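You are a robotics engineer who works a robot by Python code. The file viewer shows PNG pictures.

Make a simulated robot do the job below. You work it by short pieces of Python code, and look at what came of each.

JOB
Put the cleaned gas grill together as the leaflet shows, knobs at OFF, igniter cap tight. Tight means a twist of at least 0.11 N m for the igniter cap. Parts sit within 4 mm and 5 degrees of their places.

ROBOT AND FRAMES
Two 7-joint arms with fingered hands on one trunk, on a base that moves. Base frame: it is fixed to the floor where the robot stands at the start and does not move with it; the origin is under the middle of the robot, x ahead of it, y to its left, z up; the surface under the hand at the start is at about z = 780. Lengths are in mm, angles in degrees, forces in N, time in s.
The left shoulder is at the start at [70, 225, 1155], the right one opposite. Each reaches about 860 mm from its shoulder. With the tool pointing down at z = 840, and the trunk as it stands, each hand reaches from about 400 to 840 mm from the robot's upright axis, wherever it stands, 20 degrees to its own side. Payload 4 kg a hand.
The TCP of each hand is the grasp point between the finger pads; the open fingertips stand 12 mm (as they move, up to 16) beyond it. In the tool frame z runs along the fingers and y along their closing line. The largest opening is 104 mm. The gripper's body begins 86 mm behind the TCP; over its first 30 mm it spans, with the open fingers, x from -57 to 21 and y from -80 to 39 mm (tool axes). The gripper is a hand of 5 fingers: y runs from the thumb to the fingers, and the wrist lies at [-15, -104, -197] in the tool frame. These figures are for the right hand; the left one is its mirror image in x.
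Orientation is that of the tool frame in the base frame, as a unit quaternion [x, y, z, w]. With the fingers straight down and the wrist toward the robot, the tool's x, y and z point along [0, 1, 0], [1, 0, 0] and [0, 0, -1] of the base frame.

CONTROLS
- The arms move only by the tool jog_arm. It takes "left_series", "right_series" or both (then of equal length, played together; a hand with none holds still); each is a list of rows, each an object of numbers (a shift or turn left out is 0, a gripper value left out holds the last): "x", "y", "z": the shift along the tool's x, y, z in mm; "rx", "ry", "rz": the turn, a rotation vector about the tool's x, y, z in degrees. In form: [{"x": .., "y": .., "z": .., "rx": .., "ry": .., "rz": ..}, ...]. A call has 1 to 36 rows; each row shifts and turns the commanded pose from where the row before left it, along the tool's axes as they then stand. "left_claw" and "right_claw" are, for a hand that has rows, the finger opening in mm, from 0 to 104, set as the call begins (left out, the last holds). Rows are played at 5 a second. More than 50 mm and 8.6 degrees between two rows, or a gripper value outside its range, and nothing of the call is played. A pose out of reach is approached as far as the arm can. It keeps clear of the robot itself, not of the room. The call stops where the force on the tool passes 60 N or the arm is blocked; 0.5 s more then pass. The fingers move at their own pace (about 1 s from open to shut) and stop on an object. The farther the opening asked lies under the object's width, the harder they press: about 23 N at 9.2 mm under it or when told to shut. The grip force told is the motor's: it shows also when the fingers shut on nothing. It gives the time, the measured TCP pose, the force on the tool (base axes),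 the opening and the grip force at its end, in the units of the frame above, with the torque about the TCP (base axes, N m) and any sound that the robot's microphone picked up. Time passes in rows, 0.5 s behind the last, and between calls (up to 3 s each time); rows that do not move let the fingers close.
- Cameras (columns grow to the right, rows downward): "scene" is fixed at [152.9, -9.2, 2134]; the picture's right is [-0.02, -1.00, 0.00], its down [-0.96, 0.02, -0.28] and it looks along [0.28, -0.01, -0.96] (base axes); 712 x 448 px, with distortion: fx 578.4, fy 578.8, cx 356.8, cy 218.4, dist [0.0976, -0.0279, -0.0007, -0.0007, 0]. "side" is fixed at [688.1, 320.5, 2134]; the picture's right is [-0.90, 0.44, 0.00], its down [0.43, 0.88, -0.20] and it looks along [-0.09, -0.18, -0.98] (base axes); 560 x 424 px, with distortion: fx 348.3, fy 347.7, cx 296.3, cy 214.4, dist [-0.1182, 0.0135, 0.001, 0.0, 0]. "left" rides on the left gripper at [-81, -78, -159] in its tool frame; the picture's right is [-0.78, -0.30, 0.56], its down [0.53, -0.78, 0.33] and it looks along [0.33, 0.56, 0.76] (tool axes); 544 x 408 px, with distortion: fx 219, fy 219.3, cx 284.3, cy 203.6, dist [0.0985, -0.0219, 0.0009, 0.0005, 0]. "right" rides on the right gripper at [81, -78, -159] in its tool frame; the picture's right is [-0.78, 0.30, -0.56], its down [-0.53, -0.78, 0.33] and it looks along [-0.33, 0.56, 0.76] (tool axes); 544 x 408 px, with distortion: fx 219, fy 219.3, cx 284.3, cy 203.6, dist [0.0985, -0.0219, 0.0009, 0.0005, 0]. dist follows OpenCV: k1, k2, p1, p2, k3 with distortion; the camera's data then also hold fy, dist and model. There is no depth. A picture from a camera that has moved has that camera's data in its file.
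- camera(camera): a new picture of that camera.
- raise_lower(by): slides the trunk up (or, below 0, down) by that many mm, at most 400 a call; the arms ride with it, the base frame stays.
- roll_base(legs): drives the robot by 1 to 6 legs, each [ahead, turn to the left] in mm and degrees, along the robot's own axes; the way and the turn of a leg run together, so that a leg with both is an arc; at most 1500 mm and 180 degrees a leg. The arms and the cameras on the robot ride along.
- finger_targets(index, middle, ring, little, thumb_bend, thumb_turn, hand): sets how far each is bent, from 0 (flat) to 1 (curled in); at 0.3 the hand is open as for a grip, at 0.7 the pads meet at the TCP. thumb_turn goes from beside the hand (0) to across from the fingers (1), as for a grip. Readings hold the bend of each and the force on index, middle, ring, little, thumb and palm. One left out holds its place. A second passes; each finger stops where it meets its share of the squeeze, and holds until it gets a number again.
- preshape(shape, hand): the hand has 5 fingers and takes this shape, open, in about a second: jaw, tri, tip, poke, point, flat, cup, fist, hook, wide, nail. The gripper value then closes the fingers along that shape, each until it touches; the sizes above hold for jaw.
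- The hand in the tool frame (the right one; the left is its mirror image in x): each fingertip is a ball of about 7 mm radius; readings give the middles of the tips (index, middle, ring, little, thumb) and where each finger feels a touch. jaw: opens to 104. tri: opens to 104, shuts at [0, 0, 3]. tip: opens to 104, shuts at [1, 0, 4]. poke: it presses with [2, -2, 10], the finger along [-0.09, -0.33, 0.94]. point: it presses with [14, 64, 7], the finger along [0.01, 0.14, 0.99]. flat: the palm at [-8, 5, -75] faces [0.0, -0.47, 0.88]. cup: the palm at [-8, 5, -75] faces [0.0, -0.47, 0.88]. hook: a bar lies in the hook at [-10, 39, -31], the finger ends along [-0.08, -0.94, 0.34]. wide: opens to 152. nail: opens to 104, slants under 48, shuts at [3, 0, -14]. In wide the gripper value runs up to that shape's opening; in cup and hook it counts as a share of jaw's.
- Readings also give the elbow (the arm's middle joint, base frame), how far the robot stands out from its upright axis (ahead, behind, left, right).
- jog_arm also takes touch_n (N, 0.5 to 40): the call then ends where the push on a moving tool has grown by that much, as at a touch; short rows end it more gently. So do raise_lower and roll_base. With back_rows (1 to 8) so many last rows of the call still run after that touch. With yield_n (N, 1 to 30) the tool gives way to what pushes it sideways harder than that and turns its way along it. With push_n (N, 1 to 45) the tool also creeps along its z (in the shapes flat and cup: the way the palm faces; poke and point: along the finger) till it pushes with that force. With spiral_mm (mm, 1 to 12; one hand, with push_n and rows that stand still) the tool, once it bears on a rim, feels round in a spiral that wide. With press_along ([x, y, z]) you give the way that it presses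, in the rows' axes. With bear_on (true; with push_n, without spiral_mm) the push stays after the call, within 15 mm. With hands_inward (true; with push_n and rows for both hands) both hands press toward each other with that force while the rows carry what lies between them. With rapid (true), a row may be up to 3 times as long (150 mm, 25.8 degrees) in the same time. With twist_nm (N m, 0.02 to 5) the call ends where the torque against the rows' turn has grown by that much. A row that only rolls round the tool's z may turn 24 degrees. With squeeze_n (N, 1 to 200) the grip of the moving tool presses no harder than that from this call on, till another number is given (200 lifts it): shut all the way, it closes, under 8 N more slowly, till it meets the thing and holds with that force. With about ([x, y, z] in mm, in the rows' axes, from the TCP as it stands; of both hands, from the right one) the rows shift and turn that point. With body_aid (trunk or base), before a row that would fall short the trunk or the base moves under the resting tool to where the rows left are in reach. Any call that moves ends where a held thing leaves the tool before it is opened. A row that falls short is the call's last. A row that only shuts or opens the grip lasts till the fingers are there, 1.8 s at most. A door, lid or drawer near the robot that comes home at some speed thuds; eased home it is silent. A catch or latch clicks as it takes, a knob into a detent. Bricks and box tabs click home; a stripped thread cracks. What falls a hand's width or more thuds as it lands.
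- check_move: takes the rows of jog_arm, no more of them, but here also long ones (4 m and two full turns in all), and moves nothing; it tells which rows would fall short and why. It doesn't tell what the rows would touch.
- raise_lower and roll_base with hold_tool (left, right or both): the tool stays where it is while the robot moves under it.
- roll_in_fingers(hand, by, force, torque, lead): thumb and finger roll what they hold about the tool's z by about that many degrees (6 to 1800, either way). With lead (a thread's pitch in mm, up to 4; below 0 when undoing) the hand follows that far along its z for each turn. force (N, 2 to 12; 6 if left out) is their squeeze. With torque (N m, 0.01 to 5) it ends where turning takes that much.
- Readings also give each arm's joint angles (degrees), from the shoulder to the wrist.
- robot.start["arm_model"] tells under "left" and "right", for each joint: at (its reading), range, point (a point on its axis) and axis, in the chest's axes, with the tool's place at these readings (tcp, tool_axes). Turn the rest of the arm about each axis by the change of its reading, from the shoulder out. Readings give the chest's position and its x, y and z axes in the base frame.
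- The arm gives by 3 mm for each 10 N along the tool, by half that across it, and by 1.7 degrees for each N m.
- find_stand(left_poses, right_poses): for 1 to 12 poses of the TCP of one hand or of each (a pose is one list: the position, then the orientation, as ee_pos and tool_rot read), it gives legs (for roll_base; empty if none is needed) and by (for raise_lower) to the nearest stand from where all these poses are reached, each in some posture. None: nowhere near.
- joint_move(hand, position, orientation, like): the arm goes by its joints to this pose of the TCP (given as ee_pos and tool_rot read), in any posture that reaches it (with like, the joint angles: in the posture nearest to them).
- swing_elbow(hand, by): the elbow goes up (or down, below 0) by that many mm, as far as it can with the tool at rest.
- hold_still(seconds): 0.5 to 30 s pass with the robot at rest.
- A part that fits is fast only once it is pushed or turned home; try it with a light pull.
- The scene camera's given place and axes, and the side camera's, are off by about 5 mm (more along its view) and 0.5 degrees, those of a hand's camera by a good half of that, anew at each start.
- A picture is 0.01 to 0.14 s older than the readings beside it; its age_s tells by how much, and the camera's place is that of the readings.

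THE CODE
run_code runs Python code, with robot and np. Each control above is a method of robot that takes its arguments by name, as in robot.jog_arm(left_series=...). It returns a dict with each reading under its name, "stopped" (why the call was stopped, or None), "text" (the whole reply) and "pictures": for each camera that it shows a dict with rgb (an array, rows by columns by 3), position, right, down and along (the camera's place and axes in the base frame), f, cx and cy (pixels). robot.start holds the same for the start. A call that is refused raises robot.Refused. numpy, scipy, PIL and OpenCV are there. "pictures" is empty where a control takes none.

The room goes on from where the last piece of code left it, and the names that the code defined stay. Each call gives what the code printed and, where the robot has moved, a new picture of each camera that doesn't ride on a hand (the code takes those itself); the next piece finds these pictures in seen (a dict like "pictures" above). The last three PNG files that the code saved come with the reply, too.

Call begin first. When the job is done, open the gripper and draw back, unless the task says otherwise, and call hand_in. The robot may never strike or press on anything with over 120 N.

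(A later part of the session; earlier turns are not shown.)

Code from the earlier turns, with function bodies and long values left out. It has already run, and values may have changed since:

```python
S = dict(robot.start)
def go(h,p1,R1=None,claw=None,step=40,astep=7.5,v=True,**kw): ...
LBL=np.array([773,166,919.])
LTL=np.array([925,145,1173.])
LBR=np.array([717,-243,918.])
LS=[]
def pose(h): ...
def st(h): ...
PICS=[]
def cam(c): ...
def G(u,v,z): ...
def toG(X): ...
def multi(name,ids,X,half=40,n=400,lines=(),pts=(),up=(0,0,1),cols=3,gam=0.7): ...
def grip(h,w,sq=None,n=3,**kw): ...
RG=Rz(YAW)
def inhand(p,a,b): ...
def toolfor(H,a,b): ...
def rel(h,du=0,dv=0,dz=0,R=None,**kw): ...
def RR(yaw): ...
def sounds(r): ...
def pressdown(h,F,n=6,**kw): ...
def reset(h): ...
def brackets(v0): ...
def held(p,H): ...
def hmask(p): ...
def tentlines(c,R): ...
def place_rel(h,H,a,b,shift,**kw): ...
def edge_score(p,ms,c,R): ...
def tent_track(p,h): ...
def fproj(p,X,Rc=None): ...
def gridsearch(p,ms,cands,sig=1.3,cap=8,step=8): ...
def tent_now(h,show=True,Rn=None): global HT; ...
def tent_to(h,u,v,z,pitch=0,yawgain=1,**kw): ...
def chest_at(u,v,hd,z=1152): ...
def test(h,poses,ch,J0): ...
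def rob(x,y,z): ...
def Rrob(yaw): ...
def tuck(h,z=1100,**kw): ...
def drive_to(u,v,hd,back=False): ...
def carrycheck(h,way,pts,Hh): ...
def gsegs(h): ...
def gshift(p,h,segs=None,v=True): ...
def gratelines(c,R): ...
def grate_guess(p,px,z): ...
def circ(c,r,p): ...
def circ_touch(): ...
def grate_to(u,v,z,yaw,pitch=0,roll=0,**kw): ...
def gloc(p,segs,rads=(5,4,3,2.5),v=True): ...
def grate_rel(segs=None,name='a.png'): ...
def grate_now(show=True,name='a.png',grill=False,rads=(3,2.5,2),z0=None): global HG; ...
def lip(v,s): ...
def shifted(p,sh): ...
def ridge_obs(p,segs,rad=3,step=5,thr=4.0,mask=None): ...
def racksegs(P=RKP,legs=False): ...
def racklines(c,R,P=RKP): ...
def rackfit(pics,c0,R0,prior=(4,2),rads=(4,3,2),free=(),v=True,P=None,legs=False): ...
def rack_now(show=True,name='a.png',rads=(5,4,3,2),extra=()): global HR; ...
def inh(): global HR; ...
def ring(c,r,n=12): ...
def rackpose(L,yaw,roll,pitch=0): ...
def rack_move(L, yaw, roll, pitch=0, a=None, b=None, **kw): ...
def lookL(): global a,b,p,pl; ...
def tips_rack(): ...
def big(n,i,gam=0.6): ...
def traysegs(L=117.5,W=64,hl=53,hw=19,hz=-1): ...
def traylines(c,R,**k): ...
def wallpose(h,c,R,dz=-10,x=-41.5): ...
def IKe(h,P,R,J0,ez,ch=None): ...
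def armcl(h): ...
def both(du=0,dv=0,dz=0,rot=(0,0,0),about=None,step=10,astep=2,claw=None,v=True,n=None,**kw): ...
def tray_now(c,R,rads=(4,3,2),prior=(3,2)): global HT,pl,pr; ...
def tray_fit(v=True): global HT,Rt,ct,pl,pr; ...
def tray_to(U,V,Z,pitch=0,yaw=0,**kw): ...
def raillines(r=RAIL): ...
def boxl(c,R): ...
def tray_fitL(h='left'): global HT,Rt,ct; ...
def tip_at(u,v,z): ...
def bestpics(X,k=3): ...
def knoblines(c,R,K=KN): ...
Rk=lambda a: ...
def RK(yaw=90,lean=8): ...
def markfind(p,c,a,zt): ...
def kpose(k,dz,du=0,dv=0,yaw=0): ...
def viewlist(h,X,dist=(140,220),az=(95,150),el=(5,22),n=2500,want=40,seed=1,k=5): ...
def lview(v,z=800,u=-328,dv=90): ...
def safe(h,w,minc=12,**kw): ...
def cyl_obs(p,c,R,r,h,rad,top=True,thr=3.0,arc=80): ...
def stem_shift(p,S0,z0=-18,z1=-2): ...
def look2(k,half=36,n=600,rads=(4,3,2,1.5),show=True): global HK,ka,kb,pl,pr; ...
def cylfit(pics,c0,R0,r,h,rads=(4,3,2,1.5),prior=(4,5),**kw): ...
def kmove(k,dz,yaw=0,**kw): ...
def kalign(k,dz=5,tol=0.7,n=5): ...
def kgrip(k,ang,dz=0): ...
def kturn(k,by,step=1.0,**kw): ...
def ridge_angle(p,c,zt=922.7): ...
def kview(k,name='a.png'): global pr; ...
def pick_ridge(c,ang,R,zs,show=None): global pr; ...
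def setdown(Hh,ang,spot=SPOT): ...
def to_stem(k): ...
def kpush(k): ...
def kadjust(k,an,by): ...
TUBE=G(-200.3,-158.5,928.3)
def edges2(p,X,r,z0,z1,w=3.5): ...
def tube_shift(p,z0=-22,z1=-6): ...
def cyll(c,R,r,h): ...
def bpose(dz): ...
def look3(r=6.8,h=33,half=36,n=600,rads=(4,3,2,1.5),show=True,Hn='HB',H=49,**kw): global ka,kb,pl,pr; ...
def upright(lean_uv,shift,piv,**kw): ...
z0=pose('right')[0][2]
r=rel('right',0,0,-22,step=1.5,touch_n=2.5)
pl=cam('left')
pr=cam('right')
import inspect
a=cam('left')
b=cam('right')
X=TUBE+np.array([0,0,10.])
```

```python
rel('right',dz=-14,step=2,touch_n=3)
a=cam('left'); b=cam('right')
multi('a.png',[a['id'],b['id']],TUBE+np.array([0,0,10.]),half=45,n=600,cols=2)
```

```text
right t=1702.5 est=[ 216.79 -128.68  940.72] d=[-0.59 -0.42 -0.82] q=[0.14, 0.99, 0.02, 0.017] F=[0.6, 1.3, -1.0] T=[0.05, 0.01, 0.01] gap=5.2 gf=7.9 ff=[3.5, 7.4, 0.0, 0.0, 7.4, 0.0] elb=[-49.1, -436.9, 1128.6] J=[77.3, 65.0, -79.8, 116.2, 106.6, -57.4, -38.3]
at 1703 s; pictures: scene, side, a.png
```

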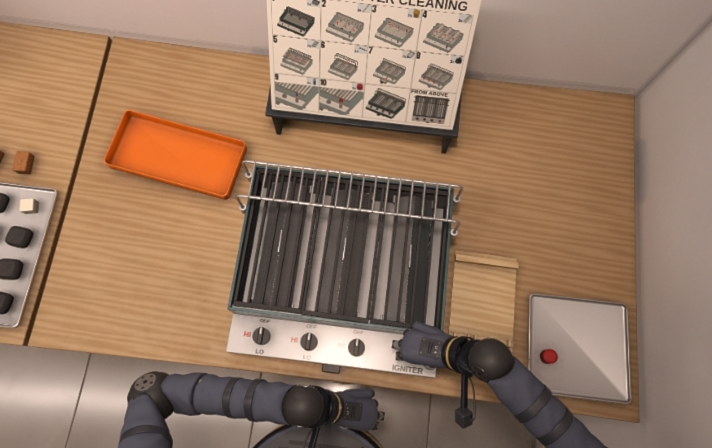

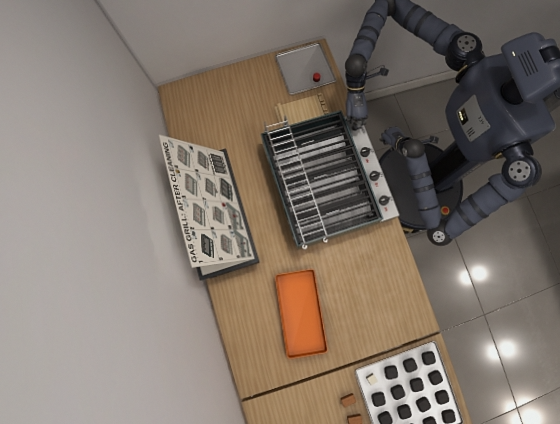

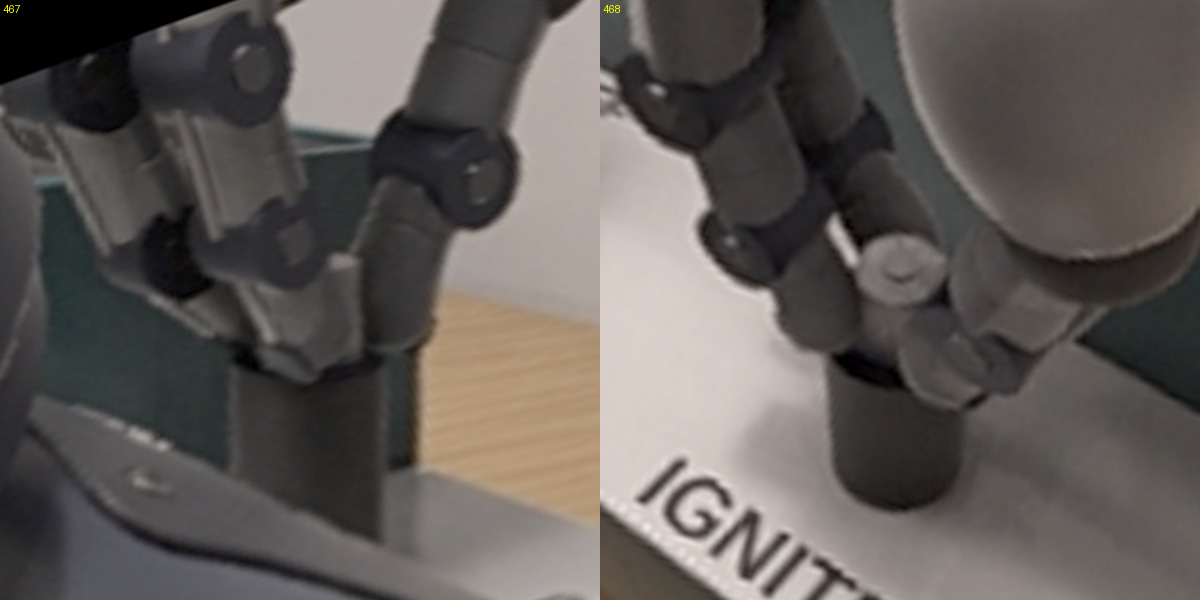

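```python
rel('right',dz=-1.5,step=1,touch_n=2.5)
r=grip('right',24,n=4); print(sounds(r))
rel('right',dz=35,step=12)
a=cam('left'); b=cam('right')
multi('a.png',[a['id'],b['id']],TUBE+np.array([0,0,10.]),half=45,n=600,cols=2,lines=cyll(TUBE+np.array([0,0,0.]),RG,7,11) if False else ())
```

```text
right t=1703.7 est=[ 216.79 -128.68  939.22] d=[-0.39 -0.22  0.28] q=[0.141, 0.99, 0.022, 0.018] F=[0.3, 1.0, 2.9] T=[-0.01, -0.01, -0.01] gap=4.9 gf=7.8 ff=[3.6, 8.9, 0.0, 0.0, 7.7, 0.0] elb=[-49.1, -436.9, 1128.6] J=[77.2, 65.0, -79.8, 116.1, 106.6, -57.3, -38.4]
right t=1706.3 est=[ 216.52 -128.93  939.2 ] d=[-1.02 -0.97 -0.1 ] q=[0.141, 0.99, 0.021, 0.017] F=[0.0, -0.4, 0.7] T=[0.04, 0.01, -0.03] gap=23.6 gf=0.0 ff=[0.1, 0.1, 0.0, 0.0, 0.1, 0.0] elb=[-49.1, -436.3, 1126.9] J=[77.2, 64.9, -79.8, 116.1, 106.6, -57.3, -38.4]
   tips [[9.3, 18.5, 3.6], [-8.3, 19.1, 3.8], [-25.2, -7.1, -54.7], [-36.2, -8.3, -62.3], [0.0, -19.4, 4.4]]
[]
right t=1707.9 est=[ 216.59 -129.11  974.36] d=[ 0.21 -0.59  0.54] q=[0.141, 0.99, 0.021, 0.017] F=[0.1, 0.5, 0.6] T=[0.02, -0.01, -0.03] gap=23.6 gf=0.0 ff=[0.1, 0.0, 0.1, 0.0, 0.1, 0.0] elb=[-44.7, -436.6, 1140.0] J=[84.9, 64.7, -81.0, 115.9, 110.9, -60.7, -36.3]
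at 1708 s; pictures: scene, side, a.png
```

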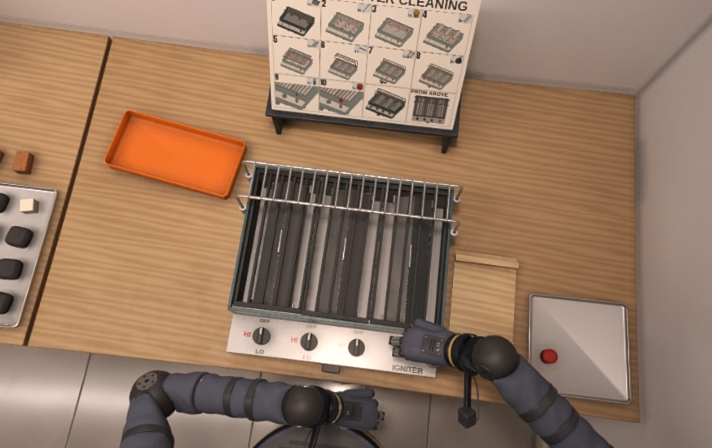

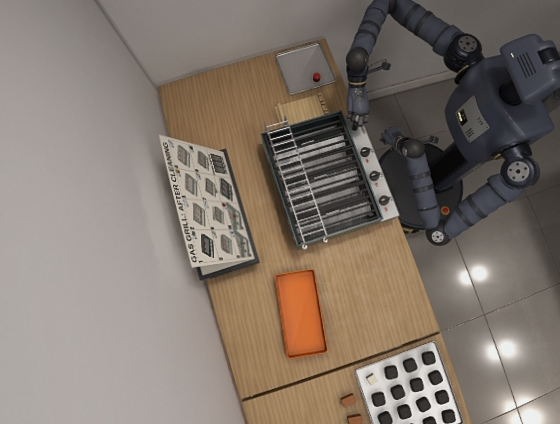

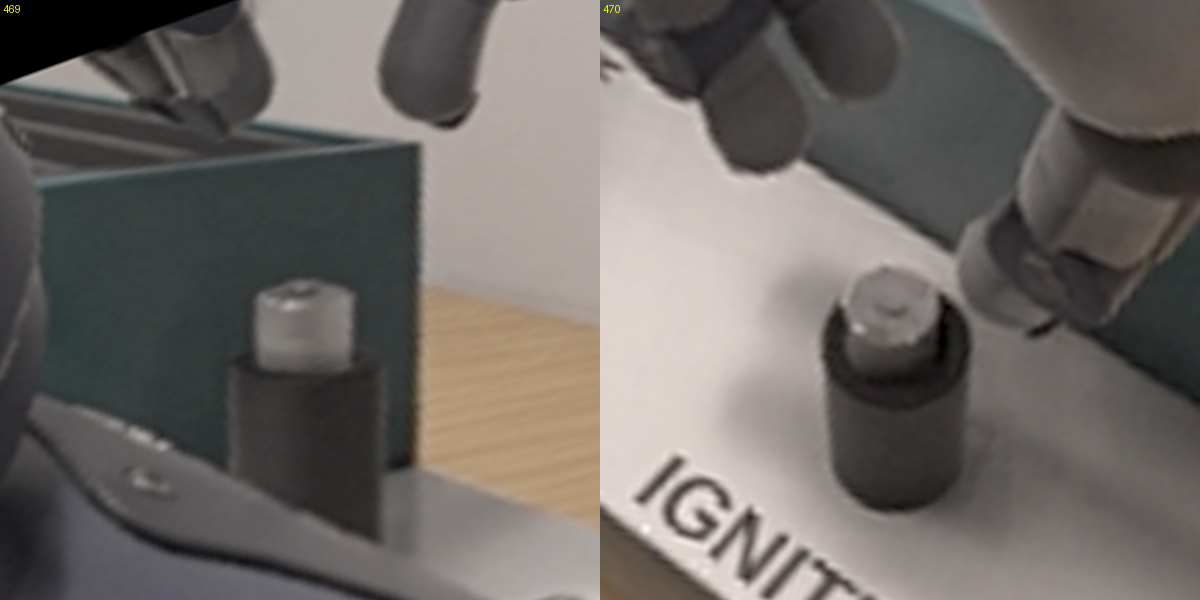

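```python
grip('right',0,n=4)
print(toG(pose('right')[0]))
tips=np.array(S['right_fingertips']); p,R=pose('right'); print([toG(p+R.apply(t)).round(1) for t in tips])
import os; print(sorted(os.listdir('.')))
```

```text
right t=1710.5 est=[ 216.59 -129.11  974.36] d=[ 0.21 -0.59  0.34] q=[0.141, 0.99, 0.021, 0.017] F=[-0.3, 0.7, 0.1] T=[0.0, 0.0, -0.04] gap=0.0 gf=7.9 ff=[0.0, 0.0, 0.0, 0.1, 0.0, 0.0] elb=[-44.7, -436.6, 1140.0] J=[84.9, 64.7, -81.0, 115.9, 110.9, -60.7, -36.3]
   tips [[9.0, 4.8, 2.7], [-9.2, 3.6, 4.0], [-24.4, -6.4, -64.0], [-35.4, -6.7, -70.7], [0.0, -4.0, 1.9]]
[-201.99 -161.32  974.36]
[array([-210.1, -155.2,  971.6]), array([-192.2, -158.9,  970.8]), array([-180.9, -173.7, 1038.7]), array([-170.3, -175.8, 1045.6]), array([-202.5, -165.2,  972.3])]
['.link', '.mark', '.new', '.shown', 'a.png', 'b.png', 'c.png', 'now.json', 'pics', 'printed.txt', 't.png']
at 1710 s; pictures: scene, side
```

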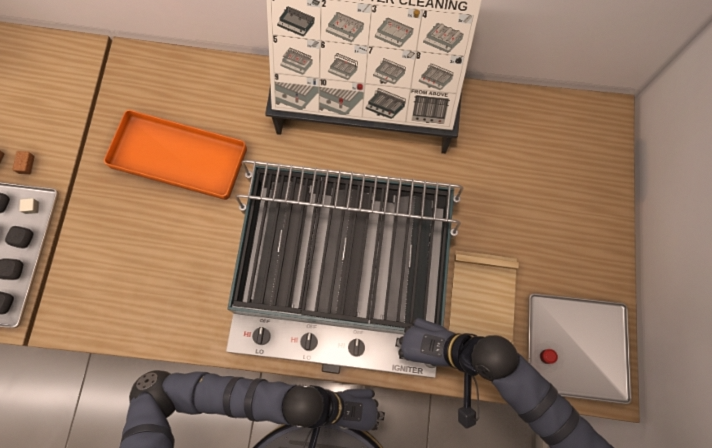

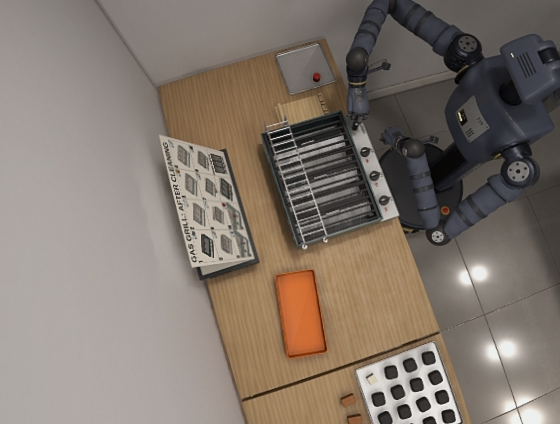

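```python
rel('right',du=-6,dz=-18,step=10)
rel('right',dz=-14,step=2,touch_n=3)
r=pressdown('right',8,n=6); reset('right')
a=cam('left')
rel('right',dz=30,step=10)
b=cam('left')
multi('a.png',[a['id'],b['id']],TUBE+np.array([0,0,10.]),half=45,n=600,cols=2)
```

```text
right t=1711.9 est=[ 211.08 -128.41  956.61] d=[ 1.42 -0.39  0.79] q=[0.141, 0.99, 0.021, 0.017] F=[0.2, -0.3, -0.2] T=[0.0, 0.01, 0.01] gap=0.0 gf=8.4 ff=[0.0, 0.1, 0.0, 0.0, 0.0, 0.1] elb=[-49.8, -437.1, 1134.2] J=[82.7, 65.6, -81.7, 117.3, 109.2, -58.6, -36.7]
STOPPED stopped in row 6 (right hand): the force on the tool changed by as much as was asked; the commanded pose now lies on the row's line, as far along as the tool got
right t=1714.1 est=[ 211.08 -128.41  949.2 ] d=[-0.38 -1.49  0.  ] q=[0.141, 0.99, 0.021, 0.017] F=[-0.6, -1.1, 0.6] T=[-0.02, -0.02, -0.01] gap=0.0 gf=8.2 ff=[0.0, 0.0, 0.0, 0.0, 0.0, 0.0] elb=[-48.8, -439.4, 1132.4] J=[81.6, 65.9, -82.0, 117.3, 108.7, -57.9, -37.5]
   err [ 0.    0.   -6.59]
right t=1715.4 est=[ 212.48 -128.17  945.48] d=[-0.08 -0.03  2.22] q=[0.14, 0.99, 0.021, 0.019] F=[-0.2, 0.1, 7.4] T=[0.0, -0.07, 0.0] gap=0.0 gf=7.8 ff=[0.0, 11.2, 0.0, 0.1, 0.0, 0.1] elb=[-51.2, -437.8, 1134.4] J=[81.3, 65.9, -82.0, 117.5, 108.3, -57.4, -37.5]
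[]
right t=1717.1 est=[ 211.71 -128.71  974.29] d=[-0.71 -0.49 -1.09] q=[0.141, 0.99, 0.021, 0.017] F=[-0.3, -0.1, -0.8] T=[0.03, 0.01, 0.02] gap=0.0 gf=8.6 ff=[0.0, 0.0, 0.0, 0.0, 0.0, 0.0] elb=[-50.5, -439.0, 1140.9] J=[83.7, 65.9, -79.8, 117.5, 110.5, -60.9, -35.8]
at 1717 s; pictures: scene, side, a.png
```

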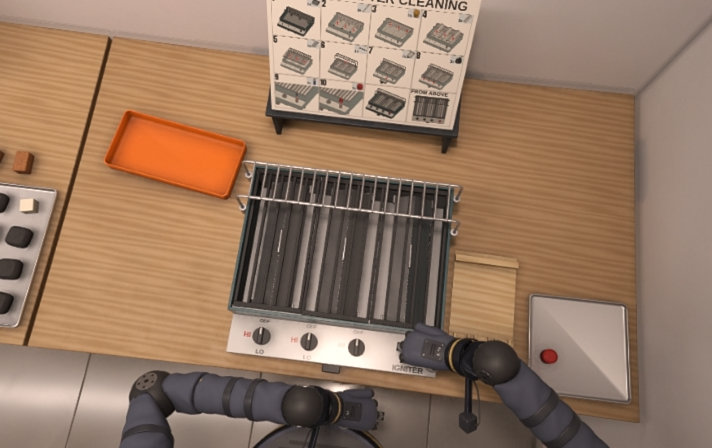

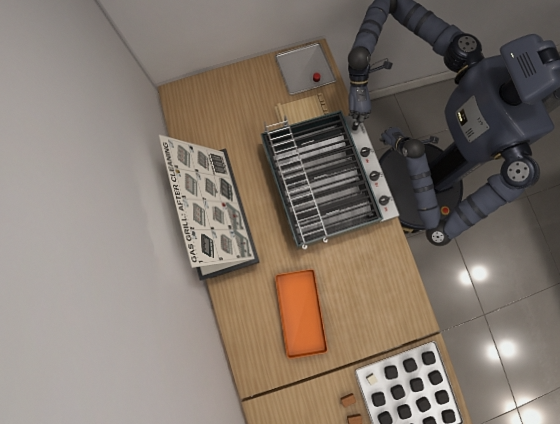

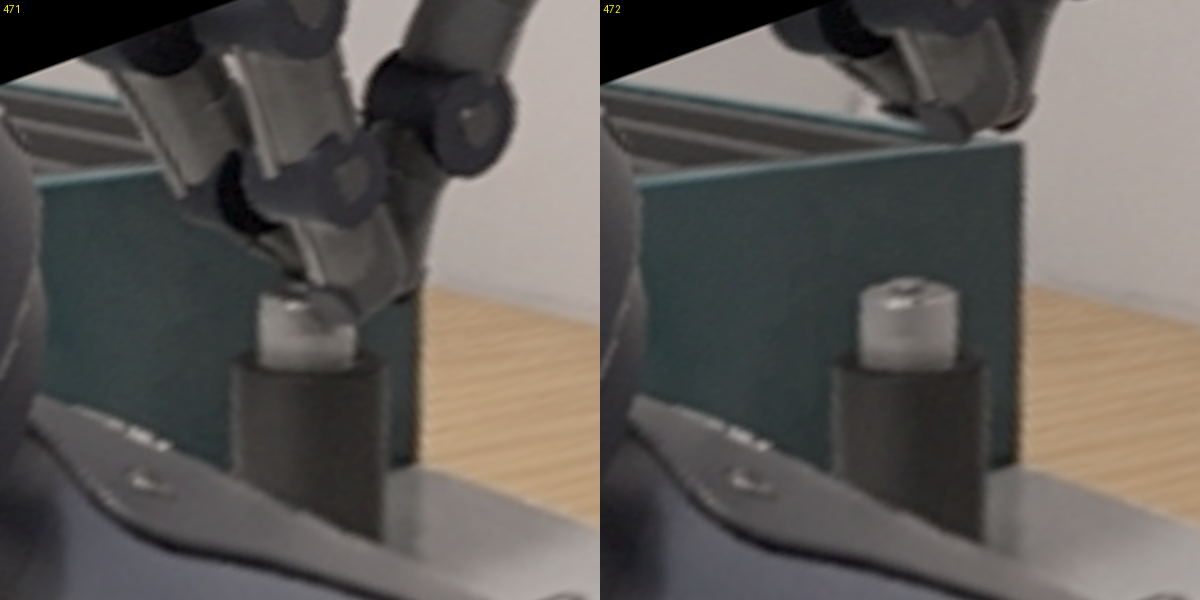

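```python
L0=G(300,50,850)
c=[]
for p in PICS:
    if p['cam'] in('left','right'):
        d=L0-np.array(p['position']); dist=np.linalg.norm(d); cs=d@np.array(p['along'])/dist
        if cs>0.5: c.append((round(dist),round(cs,2),p['id'],p['cam']))
print(sorted(c)[:15])
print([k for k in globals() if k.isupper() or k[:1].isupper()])
```

```text
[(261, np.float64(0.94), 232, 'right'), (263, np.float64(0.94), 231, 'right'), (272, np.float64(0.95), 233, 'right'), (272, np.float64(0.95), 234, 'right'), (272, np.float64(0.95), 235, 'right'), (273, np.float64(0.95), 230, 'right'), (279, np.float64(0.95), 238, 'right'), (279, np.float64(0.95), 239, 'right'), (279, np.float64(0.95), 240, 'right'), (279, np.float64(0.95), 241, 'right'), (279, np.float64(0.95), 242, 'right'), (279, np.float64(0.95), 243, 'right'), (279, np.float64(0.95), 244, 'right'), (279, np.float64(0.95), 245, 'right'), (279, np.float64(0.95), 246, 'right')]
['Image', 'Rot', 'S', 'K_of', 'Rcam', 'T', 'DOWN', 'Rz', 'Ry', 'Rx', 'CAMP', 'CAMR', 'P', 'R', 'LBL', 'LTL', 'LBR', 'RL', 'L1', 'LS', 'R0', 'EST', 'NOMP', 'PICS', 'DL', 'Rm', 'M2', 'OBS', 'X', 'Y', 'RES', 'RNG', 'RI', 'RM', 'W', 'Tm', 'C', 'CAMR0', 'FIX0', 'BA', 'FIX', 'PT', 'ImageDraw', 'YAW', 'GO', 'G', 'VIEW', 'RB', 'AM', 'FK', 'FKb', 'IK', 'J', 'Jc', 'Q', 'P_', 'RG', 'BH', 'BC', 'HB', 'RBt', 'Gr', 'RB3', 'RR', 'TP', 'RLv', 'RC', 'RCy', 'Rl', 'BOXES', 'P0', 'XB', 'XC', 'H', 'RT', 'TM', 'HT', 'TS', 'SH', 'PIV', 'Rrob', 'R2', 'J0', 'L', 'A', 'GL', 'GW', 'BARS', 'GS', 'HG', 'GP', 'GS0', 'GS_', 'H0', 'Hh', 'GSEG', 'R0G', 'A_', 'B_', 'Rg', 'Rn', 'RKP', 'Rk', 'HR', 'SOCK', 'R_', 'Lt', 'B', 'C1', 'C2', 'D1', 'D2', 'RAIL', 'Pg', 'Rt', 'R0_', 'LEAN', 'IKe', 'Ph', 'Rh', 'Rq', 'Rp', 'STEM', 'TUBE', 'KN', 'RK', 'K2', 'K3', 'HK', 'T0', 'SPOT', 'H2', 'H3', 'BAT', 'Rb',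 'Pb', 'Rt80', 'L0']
at 1717 s; pictures: none, as the robot has not moved
```

```python
print(LBL,LTL,LBR,LS if np.size(LS)<12 else '', toG(LBL),toG(LTL),toG(LBR))
ex=(np.array(LBR)-LBL); ey=(np.array(LTL)-LBL)
X9=np.array(LBL)+0.27*ex+0.13*ey
c=[]
for p in PICS:
    if p['cam'] in('left','right'):
        d=X9-np.array(p['position']); dist=np.linalg.norm(d); cs=d@np.array(p['along'])/dist
        if cs>0.55: c.append((round(dist),round(float(cs),2),p['id'],p['cam']))
print(sorted(c)[:15])
ids=[k[2] for k in sorted(c)[:4]]
multi('a.png',ids,X9,half=110,n=600,cols=2)
```

```text
79],
        ...,
        [176, 164, 159],
        [174, 164, 158],
        [174, 164, 158]],

       [[190, 182, 178],
        [190, 181, 179],
        [189, 180, 178],
        ...,
        [174, 163, 158],
        [174, 163, 158],
        [175, 164, 159]],

       ...,

       [[ 24,  24,  25],
        [ 22,  23,  25],
        [ 24,  25,  27],
        ...,
        [ 93,  87,  80],
        [ 89,  83,  77],
        [ 90,  84,  79]],

       [[ 23,  23,  25],
        [ 24,  25,  27],
        [ 24,  24,  27],
        ...,
        [101,  95,  89],
        [ 91,  85,  79],
        [ 89,  84,  78]],

       [[ 25,  25,  28],
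        [ 24,  24,  27],
        [ 24,  24,  27],
        ...,
        [104,  98,  92],
        [ 97,  90,  84],
        [ 90,  84,  77]]], shape=(408, 544, 3), dtype=uint8)}, {'position': array([ 618.1,  -83.4, 1105.2]), 'right': array([ 0.21, -0.81, -0.54]), 'down': array([-0.04,  0.55, -0.84]), 'along': array([0.98, 0.2 , 0.08]), 'f': 219.0, 'cx': 284.3, 'cy': 203.6, 'fy': 219.3, 'dist': array([ 0.1 , -0.02,  0.  ,  0.  ,  0.  ]), 'model': 'radial', 'age_s': 0.023, 'rgb': array([[[184, 177, 174],
        [184, 176, 174],
        [186, 176, 175],
        ...,
        [181, 171, 166],
        [181, 171, 166],
        [181, 172, 166]],

       [[185, 178, 175],
        [185, 177, 175],
        [185, 177, 175],
        ...,
        [180, 170, 164],
        [181, 172, 166],
        [181, 172, 167]],

       [[185, 177, 175],
        [186, 178, 175],
        [186, 178, 175],
        ...,
        [180, 170, 164],
        [180, 170, 165],
        [180, 172, 166]],

       ...,

       [[ 23,  23,  26],
        [ 23,  22,  25],
        [ 25,  23,  26],
        ...,
        [109, 102,  94],
        [105, 100,  92],
        [105,  99,  92]],

       [[ 23,  24,  25],
        [ 23,  23,  25],
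        [ 25,  23,  27],
        ...,
        [110, 103,  94],
        [106, 100,  91],
        [107, 102,  94]],

       [[ 23,  25,  26],
        [ 23,  24,  26],
        [ 22,  22,  24],
        ...,
        [109, 102,  93],
        [107, 101,  92],
        [104,  99,  91]]], shape=(408, 544, 3), dtype=uint8)}, {'position': array([ 635.5,    7.8, 1101.1]), 'right': array([ 0.21, -0.81, -0.54]), 'down': array([-0.04,  0.55, -0.83]), 'along': array([0.98, 0.2 , 0.08]), 'f': 219.0, 'cx': 284.3, 'cy': 203.6, 'fy': 219.3, 'dist': array([ 0.1 , -0.02,  0.  ,  0.  ,  0.  ]), 'model': 'radial', 'age_s': 0.042, 'rgb': array([[[178, 172, 168],
        [177, 171, 167],
        [178, 170, 168],
        ...,
        [224, 207, 193],
        [224, 207, 192],
        [225, 209, 192]],

       [[178, 171, 168],
        [178, 171, 168],
        [177, 170, 167],
        ...,
        [222, 206, 192],
        [223, 207, 192],
        [224, 207, 192]],

       [[179, 171, 168],
        [177, 170, 167],
        [178, 171, 168],
        ...,
        [222, 206, 192],
        [223, 206, 193],
        [223, 206, 192]],

       ...,

       [[ 23,  22,  24],
        [ 23,  22,  25],
        [ 24,  23,  26],
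        ...,
        [112, 103,  94],
        [100,  93,  85],
        [104,  98,  90]],

       [[ 23,  22,  24],
        [ 24,  22,  25],
        [ 22,  21,  24],
        ...,
        [110, 101,  93],
        [ 98,  91,  83],
        [103,  96,  89]],

       [[ 23,  22,  25],
        [ 23,  22,  25],
        [ 23,  22,  25],
        ...,
        [ 96,  88,  80],
        [ 98,  91,  83],
        [104,  96,  88]]], shape=(408, 544, 3), dtype=uint8)}, {'position': array([ 611.8,   98.1, 1041.8]), 'right': array([ 0.21, -0.81, -0.54]), 'down': array([-0.04,  0.55, -0.84]), 'along': array([0.98, 0.2 , 0.08]), 'f': 219.0, 'cx': 284.3, 'cy': 203.6, 'fy': 219.3, 'dist': array([ 0.1 , -0.02,  0.  ,  0.  ,  0.  ]), 'model': 'radial', 'age_s': 0.045, 'rgb': array([[[197, 189, 188],
        [197, 189, 188],
        [197, 188, 187],
        ...,
        [239, 222, 206],
        [240, 223, 207],
        [239, 223, 207]],

       [[198, 190, 189],
        [197, 189, 187],
        [198, 189, 187],
        ...,
        [240, 223, 207],
        [239, 223, 207],
        [238, 222, 207]],

       [[197, 189, 188],
        [198, 189, 188],
        [199, 189, 188],
        ...,
        [240, 224, 208],
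        [234, 219, 203],
        [221, 205, 190]],

       ...,

       [[ 24,  22,  26],
        [ 25,  23,  28],
        [ 25,  23,  27],
        ...,
        [ 36,  27,  17],
        [ 38,  28,  18],
        [ 40,  30,  20]],

       [[ 25,  23,  26],
        [ 25,  24,  28],
        [ 24,  23,  26],
        ...,
        [ 38,  28,  18],
        [ 39,  30,  20],
        [ 38,  28,  18]],

       [[ 25,  24,  26],
        [ 24,  24,  27],
        [ 24,  24,  27],
        ...,
        [ 39,  29,  19],
        [ 40,  30,  20],
        [ 41,  31,  20]]], shape=(408, 544, 3), dtype=uint8)}, {'position': array([ 583. ,  -76.2, 1043.1]), 'right': array([ 0.21, -0.81, -0.54]), 'down': array([-0.04,  0.55, -0.84]), 'along': array([0.98, 0.2 , 0.08]), 'f': 219.0, 'cx': 284.3, 'cy': 203.6, 'fy': 219.3, 'dist': array([ 0.1 , -0.02,  0.  ,  0.  ,  0.  ]), 'model': 'radial', 'age_s': 0.031, 'rgb': array([[[179, 172, 169],
        [179, 172, 170],
        [179, 171, 170],
        ...,
        [171, 161, 154],
        [171, 161, 155],
        [172, 161, 155]],

       [[178, 171, 169],
        [178, 171, 170],
        [177, 170, 169],
        ...,
        [172, 161, 155],
        [171, 160, 155],
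        [172, 161, 156]],

       [[178, 170, 168],
        [179, 173, 171],
        [177, 171, 169],
        ...,
        [171, 159, 154],
        [172, 160, 155],
        [172, 160, 155]],

       ...,

       [[ 21,  19,  24],
        [ 22,  21,  24],
        [ 23,  21,  24],
        ...,
        [ 39,  29,  17],
        [ 38,  29,  17],
        [ 37,  28,  16]],

       [[ 22,  20,  25],
        [ 22,  21,  25],
        [ 21,  20,  24],
        ...,
        [ 39,  29,  17],
        [ 37,  27,  16],
        [ 38,  28,  16]],

       [[ 21,  20,  24],
        [ 21,  20,  24],
        [ 21,  20,  24],
        ...,
        [ 38,  28,  16],
        [ 39,  28,  16],
        [ 39,  28,  16]]], shape=(408, 544, 3), dtype=uint8)}, {'position': array([ 572.6, -172.7, 1046.1]), 'right': array([ 0.21, -0.81, -0.54]), 'down': array([-0.04,  0.55, -0.84]), 'along': array([0.98, 0.2 , 0.08]), 'f': 219.0, 'cx': 284.3, 'cy': 203.6, 'fy': 219.3, 'dist': array([ 0.1 , -0.02,  0.  ,  0.  ,  0.  ]), 'model': 'radial', 'age_s': 0.016, 'rgb': array([[[185, 178, 176],
        [187, 180, 176],
        [187, 179, 176],
        ...,
        [173, 161, 155],
        [171, 159, 153],
        [171, 158, 154]],

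       [[185, 177, 176],
        [186, 178, 175],
        [187, 179, 176],
        ...,
        [173, 160, 154],
        [172, 159, 154],
        [172, 158, 154]],

       [[185, 177, 175],
        [187, 180, 176],
        [187, 180, 176],
        ...,
        [171, 158, 154],
        [171, 158, 153],
        [171, 158, 154]],

       ...,

       [[ 23,  23,  26],
        [ 24,  24,  27],
        [ 25,  25,  27],
        ...,
        [ 25,  22,  19],
        [ 26,  22,  19],
        [ 26,  22,  19]],

       [[ 23,  23,  25],
        [ 22,  22,  24],
        [ 25,  24,  26],
        ...,
        [ 31,  25,  19],
        [ 31,  25,  18],
        [ 32,  25,  18]],

       [[ 25,  24,  27],
        [ 23,  23,  25],
        [ 23,  22,  25],
        ...,
        [ 33,  26,  17],
        [ 31,  22,  13],
        [ 33,  22,  14]]], shape=(408, 544, 3), dtype=uint8)}] [308.39 207.73 919.  ] [ 461.83  207.9  1173.  ] [ 309.35 -205.08  918.  ]
[(244, 0.84, 232, 'right'), (245, 0.84, 231, 'right'), (245, 0.86, 238, 'right'), (245, 0.86, 239, 'right'), (245, 0.86, 240, 'right'), (245, 0.86, 241, 'right'), (245, 0.86, 242, 'right'), (245, 0.86, 243, 'right'), (245, 0.86, 244, 'right'), (245, 0.86, 245, 'right'), (245, 0.86, 246, 'right'), (245, 0.86, 247, 'right'), (249, 0.87, 233, 'right'), (249, 0.87, 234, 'right'), (249, 0.87, 235, 'right')]
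at 1717 s; pictures: a.png
```

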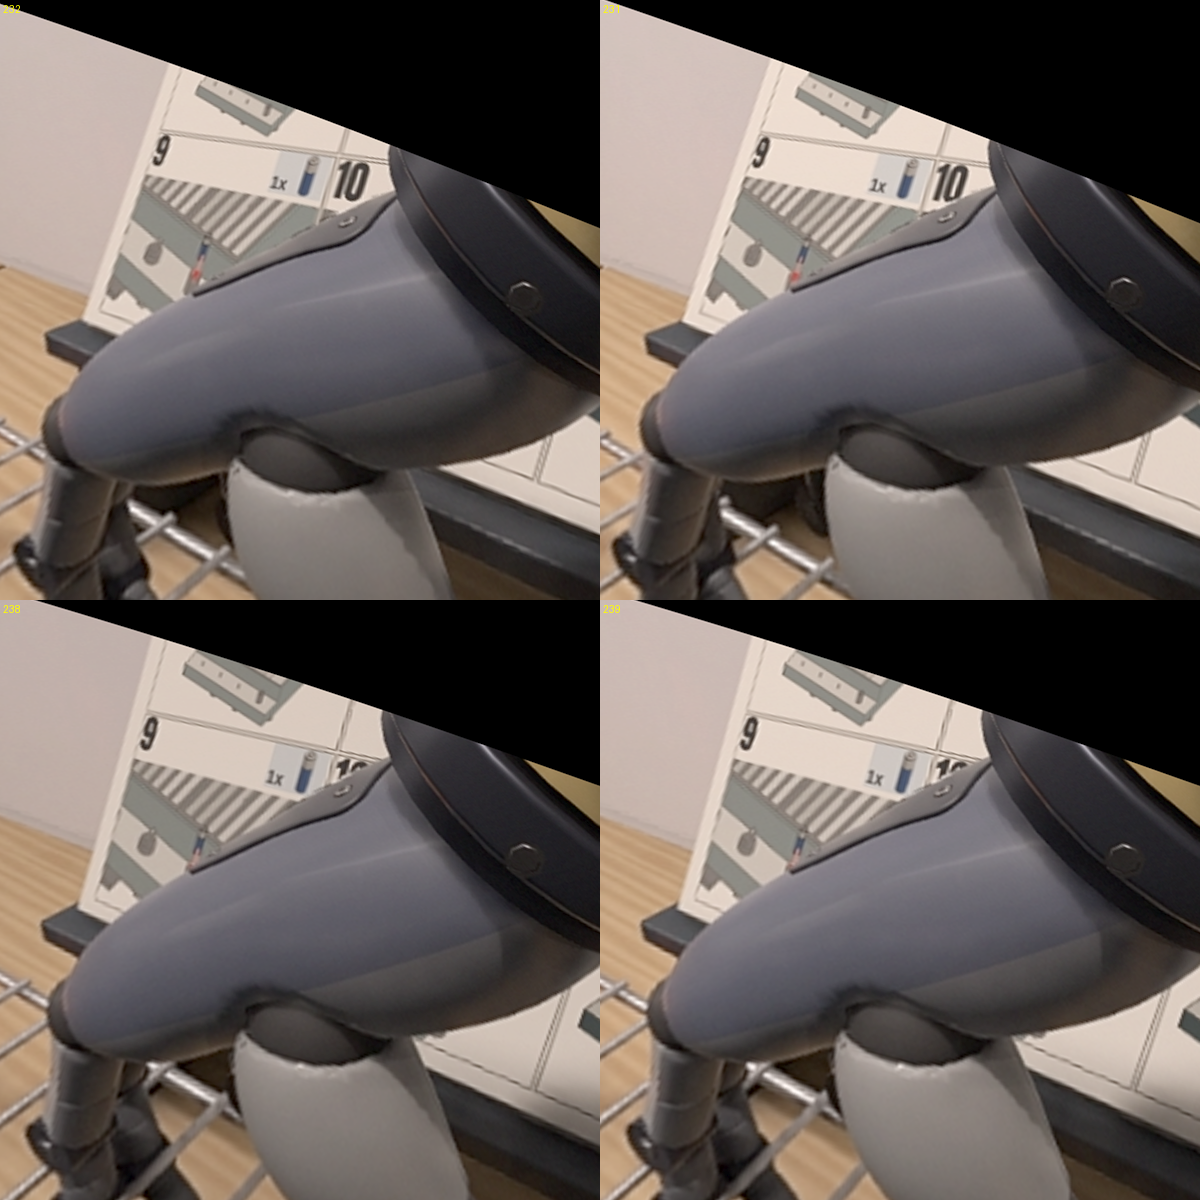

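```python
CAP=G(-157,-478.6,785.3)
w=[(G(-210,-165,1010),RR(80)),(G(-215,-260,1020),RR(70)),(G(-200,-330,1000),RR(55)),(G(-165,-470,930),RR(35)),(G(-157,-478.6,850),RR(35))]
ok=safe('right',w,claw=55,squeeze_n=200)
b=cam('right'); a=cam('left')
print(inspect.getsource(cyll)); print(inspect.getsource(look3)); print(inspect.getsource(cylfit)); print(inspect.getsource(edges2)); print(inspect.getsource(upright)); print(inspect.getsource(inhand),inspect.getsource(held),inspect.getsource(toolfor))
multi('a.png',[a['id'],b['id']],CAP+[0,0,13],half=45,n=600,cols=2)
```

```text
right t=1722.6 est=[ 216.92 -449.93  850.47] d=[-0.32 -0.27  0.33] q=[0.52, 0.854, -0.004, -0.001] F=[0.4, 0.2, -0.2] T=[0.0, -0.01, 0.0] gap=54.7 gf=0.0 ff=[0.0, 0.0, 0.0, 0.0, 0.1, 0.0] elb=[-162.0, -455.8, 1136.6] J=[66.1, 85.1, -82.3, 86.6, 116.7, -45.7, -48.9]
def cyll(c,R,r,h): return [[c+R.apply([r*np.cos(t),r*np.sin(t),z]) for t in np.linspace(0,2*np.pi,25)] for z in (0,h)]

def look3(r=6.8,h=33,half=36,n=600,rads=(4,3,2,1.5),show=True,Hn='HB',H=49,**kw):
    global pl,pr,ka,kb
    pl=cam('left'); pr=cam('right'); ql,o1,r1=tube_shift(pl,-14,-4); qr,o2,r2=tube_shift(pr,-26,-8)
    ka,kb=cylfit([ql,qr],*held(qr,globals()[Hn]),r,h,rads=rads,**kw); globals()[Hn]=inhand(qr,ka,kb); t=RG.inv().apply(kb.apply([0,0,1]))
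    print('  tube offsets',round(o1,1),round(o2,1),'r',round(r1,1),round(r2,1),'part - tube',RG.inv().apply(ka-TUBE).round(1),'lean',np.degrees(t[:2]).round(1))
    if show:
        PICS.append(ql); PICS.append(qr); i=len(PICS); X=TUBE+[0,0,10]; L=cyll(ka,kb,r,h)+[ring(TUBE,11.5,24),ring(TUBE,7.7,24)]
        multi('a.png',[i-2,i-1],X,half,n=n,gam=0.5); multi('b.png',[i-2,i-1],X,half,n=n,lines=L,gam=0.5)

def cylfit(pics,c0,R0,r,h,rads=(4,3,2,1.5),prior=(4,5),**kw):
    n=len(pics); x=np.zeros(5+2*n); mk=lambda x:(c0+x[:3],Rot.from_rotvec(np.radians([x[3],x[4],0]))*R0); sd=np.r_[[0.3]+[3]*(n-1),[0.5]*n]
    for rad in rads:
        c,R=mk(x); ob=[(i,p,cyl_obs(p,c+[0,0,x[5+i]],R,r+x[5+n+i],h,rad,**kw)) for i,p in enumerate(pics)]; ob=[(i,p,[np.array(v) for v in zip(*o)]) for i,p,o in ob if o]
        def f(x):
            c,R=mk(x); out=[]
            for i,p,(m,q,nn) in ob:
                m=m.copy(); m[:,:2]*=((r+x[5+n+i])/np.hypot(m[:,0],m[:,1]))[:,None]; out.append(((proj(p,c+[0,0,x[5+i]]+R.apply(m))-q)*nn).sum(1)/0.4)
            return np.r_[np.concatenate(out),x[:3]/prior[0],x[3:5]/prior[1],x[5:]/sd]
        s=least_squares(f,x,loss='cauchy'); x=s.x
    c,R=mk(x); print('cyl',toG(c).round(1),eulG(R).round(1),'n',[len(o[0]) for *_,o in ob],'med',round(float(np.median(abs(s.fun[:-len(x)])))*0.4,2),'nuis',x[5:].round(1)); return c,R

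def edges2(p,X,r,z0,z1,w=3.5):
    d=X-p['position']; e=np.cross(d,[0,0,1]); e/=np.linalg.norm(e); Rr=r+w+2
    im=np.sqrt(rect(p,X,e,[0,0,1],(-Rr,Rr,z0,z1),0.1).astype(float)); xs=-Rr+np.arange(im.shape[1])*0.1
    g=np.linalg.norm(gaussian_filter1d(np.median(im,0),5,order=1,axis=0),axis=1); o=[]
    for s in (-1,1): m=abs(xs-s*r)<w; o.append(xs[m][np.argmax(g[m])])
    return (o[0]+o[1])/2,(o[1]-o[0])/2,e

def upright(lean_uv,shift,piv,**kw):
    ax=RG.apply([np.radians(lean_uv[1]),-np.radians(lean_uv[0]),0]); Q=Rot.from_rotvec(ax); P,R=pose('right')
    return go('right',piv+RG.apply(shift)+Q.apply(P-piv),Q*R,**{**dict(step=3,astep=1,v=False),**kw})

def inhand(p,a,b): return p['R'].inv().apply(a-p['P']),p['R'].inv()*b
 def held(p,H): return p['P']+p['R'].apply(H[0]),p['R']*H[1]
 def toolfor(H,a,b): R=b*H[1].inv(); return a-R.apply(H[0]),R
at 1723 s; pictures: scene, side, a.png
```

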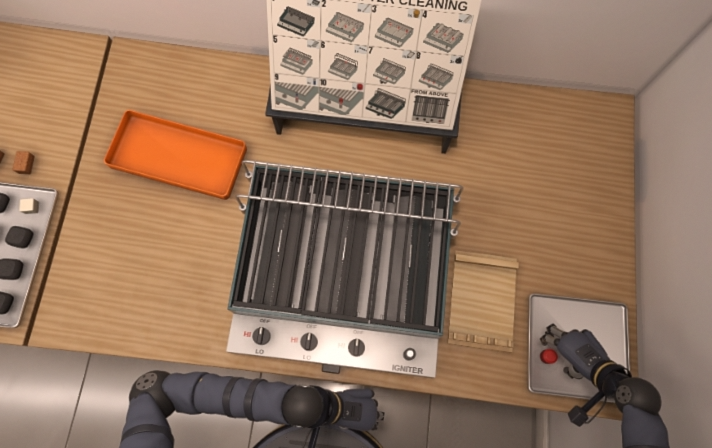

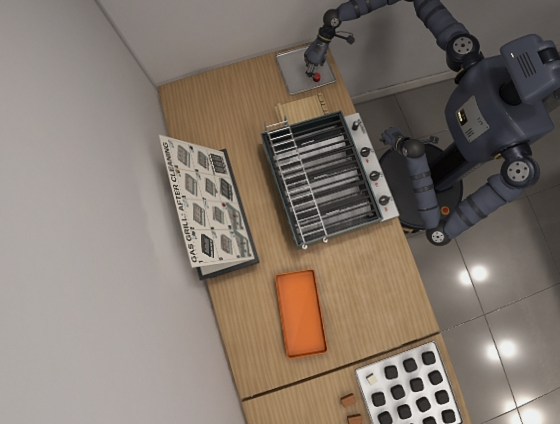

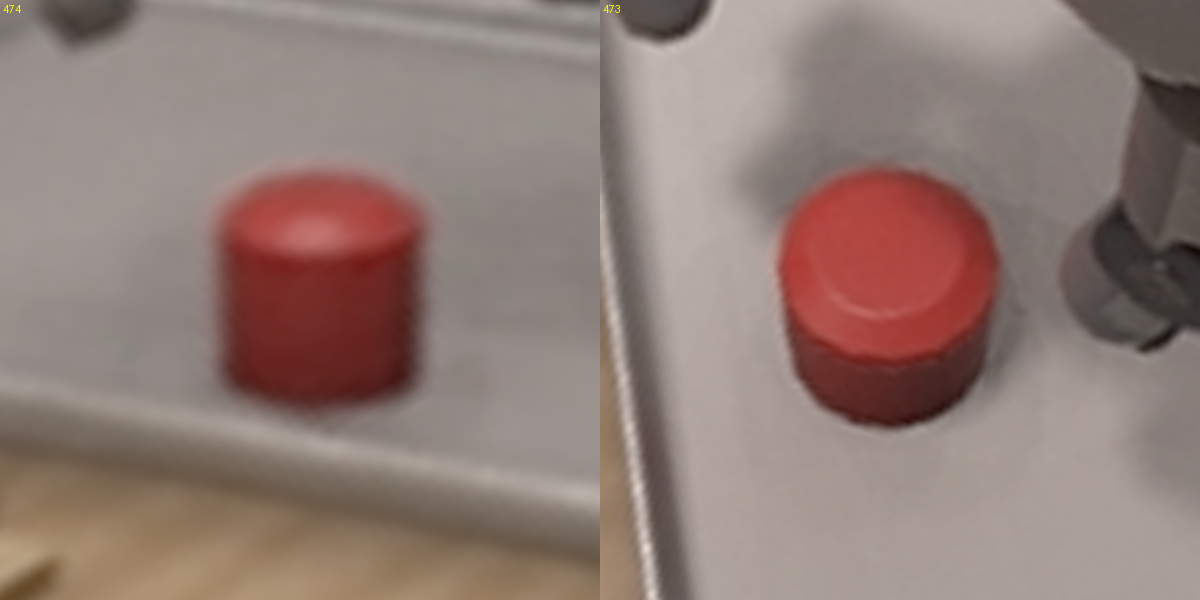

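```python
safe('right',[(G(-157,-478.6,842),RR(-15))])
c=cam('right')
safe('right',[(G(-157,-478.6,842),RR(75))])
d=cam('right')
ca,cb=cylfit([PICS[473],c,d],CAP,RG,15.3,24.5,rads=(6,4,3,2,1.5),prior=(4,0.01))
multi('a.png',[473,c['id'],d['id'],474],CAP+[0,0,13],half=35,n=500,cols=2,lines=cyll(ca,cb,15.3,24.5))
```

```text
right t=1726.0 est=[ 217.13 -449.28  840.69] d=[-0.23  0.28 -1.29] q=[0.832, 0.555, -0.003, 0.001] F=[-0.3, -0.3, 0.1] T=[-0.01, 0.02, -0.04] gap=54.7 gf=0.2 ff=[0.0, 0.0, 0.0, 0.0, 0.0, 0.0] elb=[-175.0, -458.7, 1137.3] J=[63.2, 87.8, -82.9, 105.5, 54.3, -43.1, 49.5]
right t=1729.9 est=[ 217.94 -449.42  842.72] d=[0.46 0.12 0.58] q=[0.198, 0.98, 0.002, -0.004] F=[0.7, -0.1, -0.4] T=[-0.02, -0.01, 0.04] gap=54.7 gf=0.1 ff=[0.0, 0.0, 0.2, 0.0, 0.0, 0.1] elb=[-91.8, -448.5, 1109.9] J=[67.4, 72.0, -79.2, 64.1, 126.6, -76.4, -92.5]
cyl [-158.3 -476.9  789.6] [-0. -0.  0.] n [55, 55, 55] med 0.21 nuis [ 0.  -0.7 -3.2  0.2  0.3  0.5]
at 1730 s; pictures: scene, side, a.png
```

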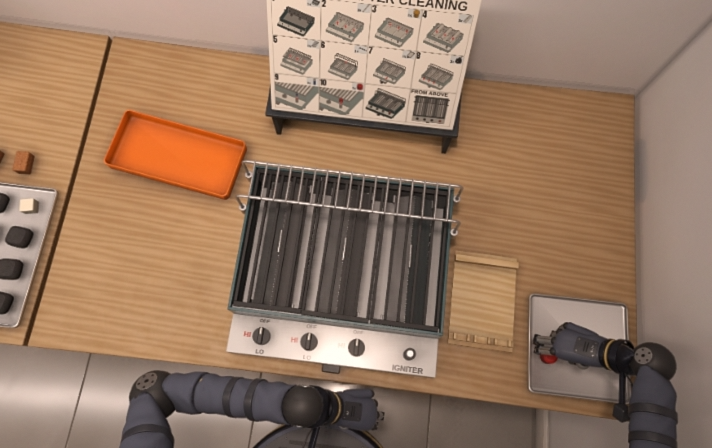

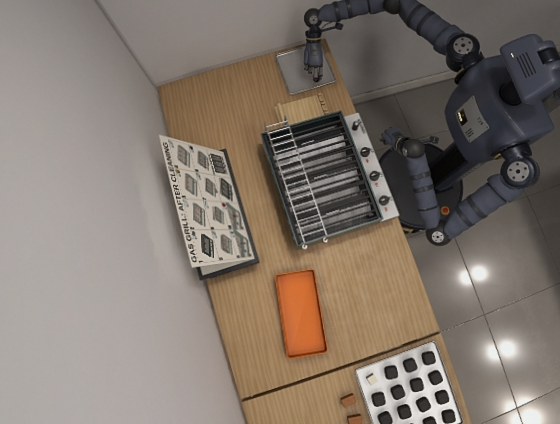

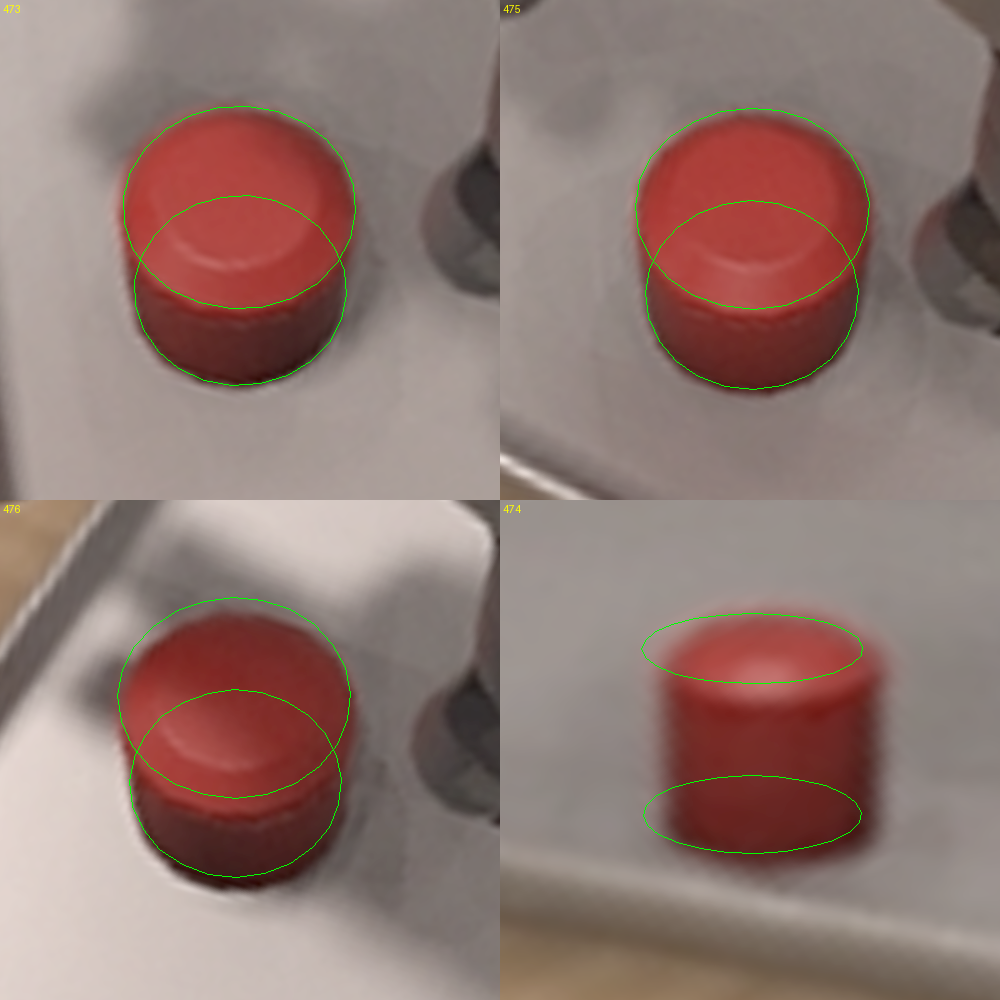

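```python
CAP=G(-158.5,-477.3,786.5)
R=RR(45)
tcp=CAP-R.apply([0,0.8,0])
safe('right',[(np.r_[tcp[:2],835],R)],claw=48)
go('right',np.r_[tcp[:2],803.5],R,step=5,touch_n=4)
c=cam('right')
multi('a.png',[c['id']],CAP+[0,0,13],half=45,n=600,cols=1)
```

```text
right t=1732.1 est=[ 216.23 -448.35  835.18] d=[0.97 0.25 0.22] q=[0.446, 0.895, 0.001, 0.001] F=[-0.2, 0.8, 0.8] T=[0.02, 0.01, -0.04] gap=48.2 gf=0.1 ff=[0.0, 0.1, 0.1, 0.1, 0.1, 0.1] elb=[-145.3, -454.6, 1127.1] J=[62.6, 82.2, -79.8, 81.1, 123.4, -50.6, -63.5]
right t=1735.0 est=[ 215.49 -448.89  804.21] d=[ 0.11 -0.61  1.29] q=[0.446, 0.895, 0.001, 0.001] F=[0.0, -0.4, 0.0] T=[-0.01, 0.04, -0.03] gap=48.2 gf=0.0 ff=[0.0, 0.1, 0.0, 0.0, 0.1, 0.1] elb=[-140.2, -451.6, 1115.3] J=[59.1, 80.3, -80.4, 78.8, 125.8, -47.5, -67.3]
at 1735 s; pictures: scene, side, a.png
```

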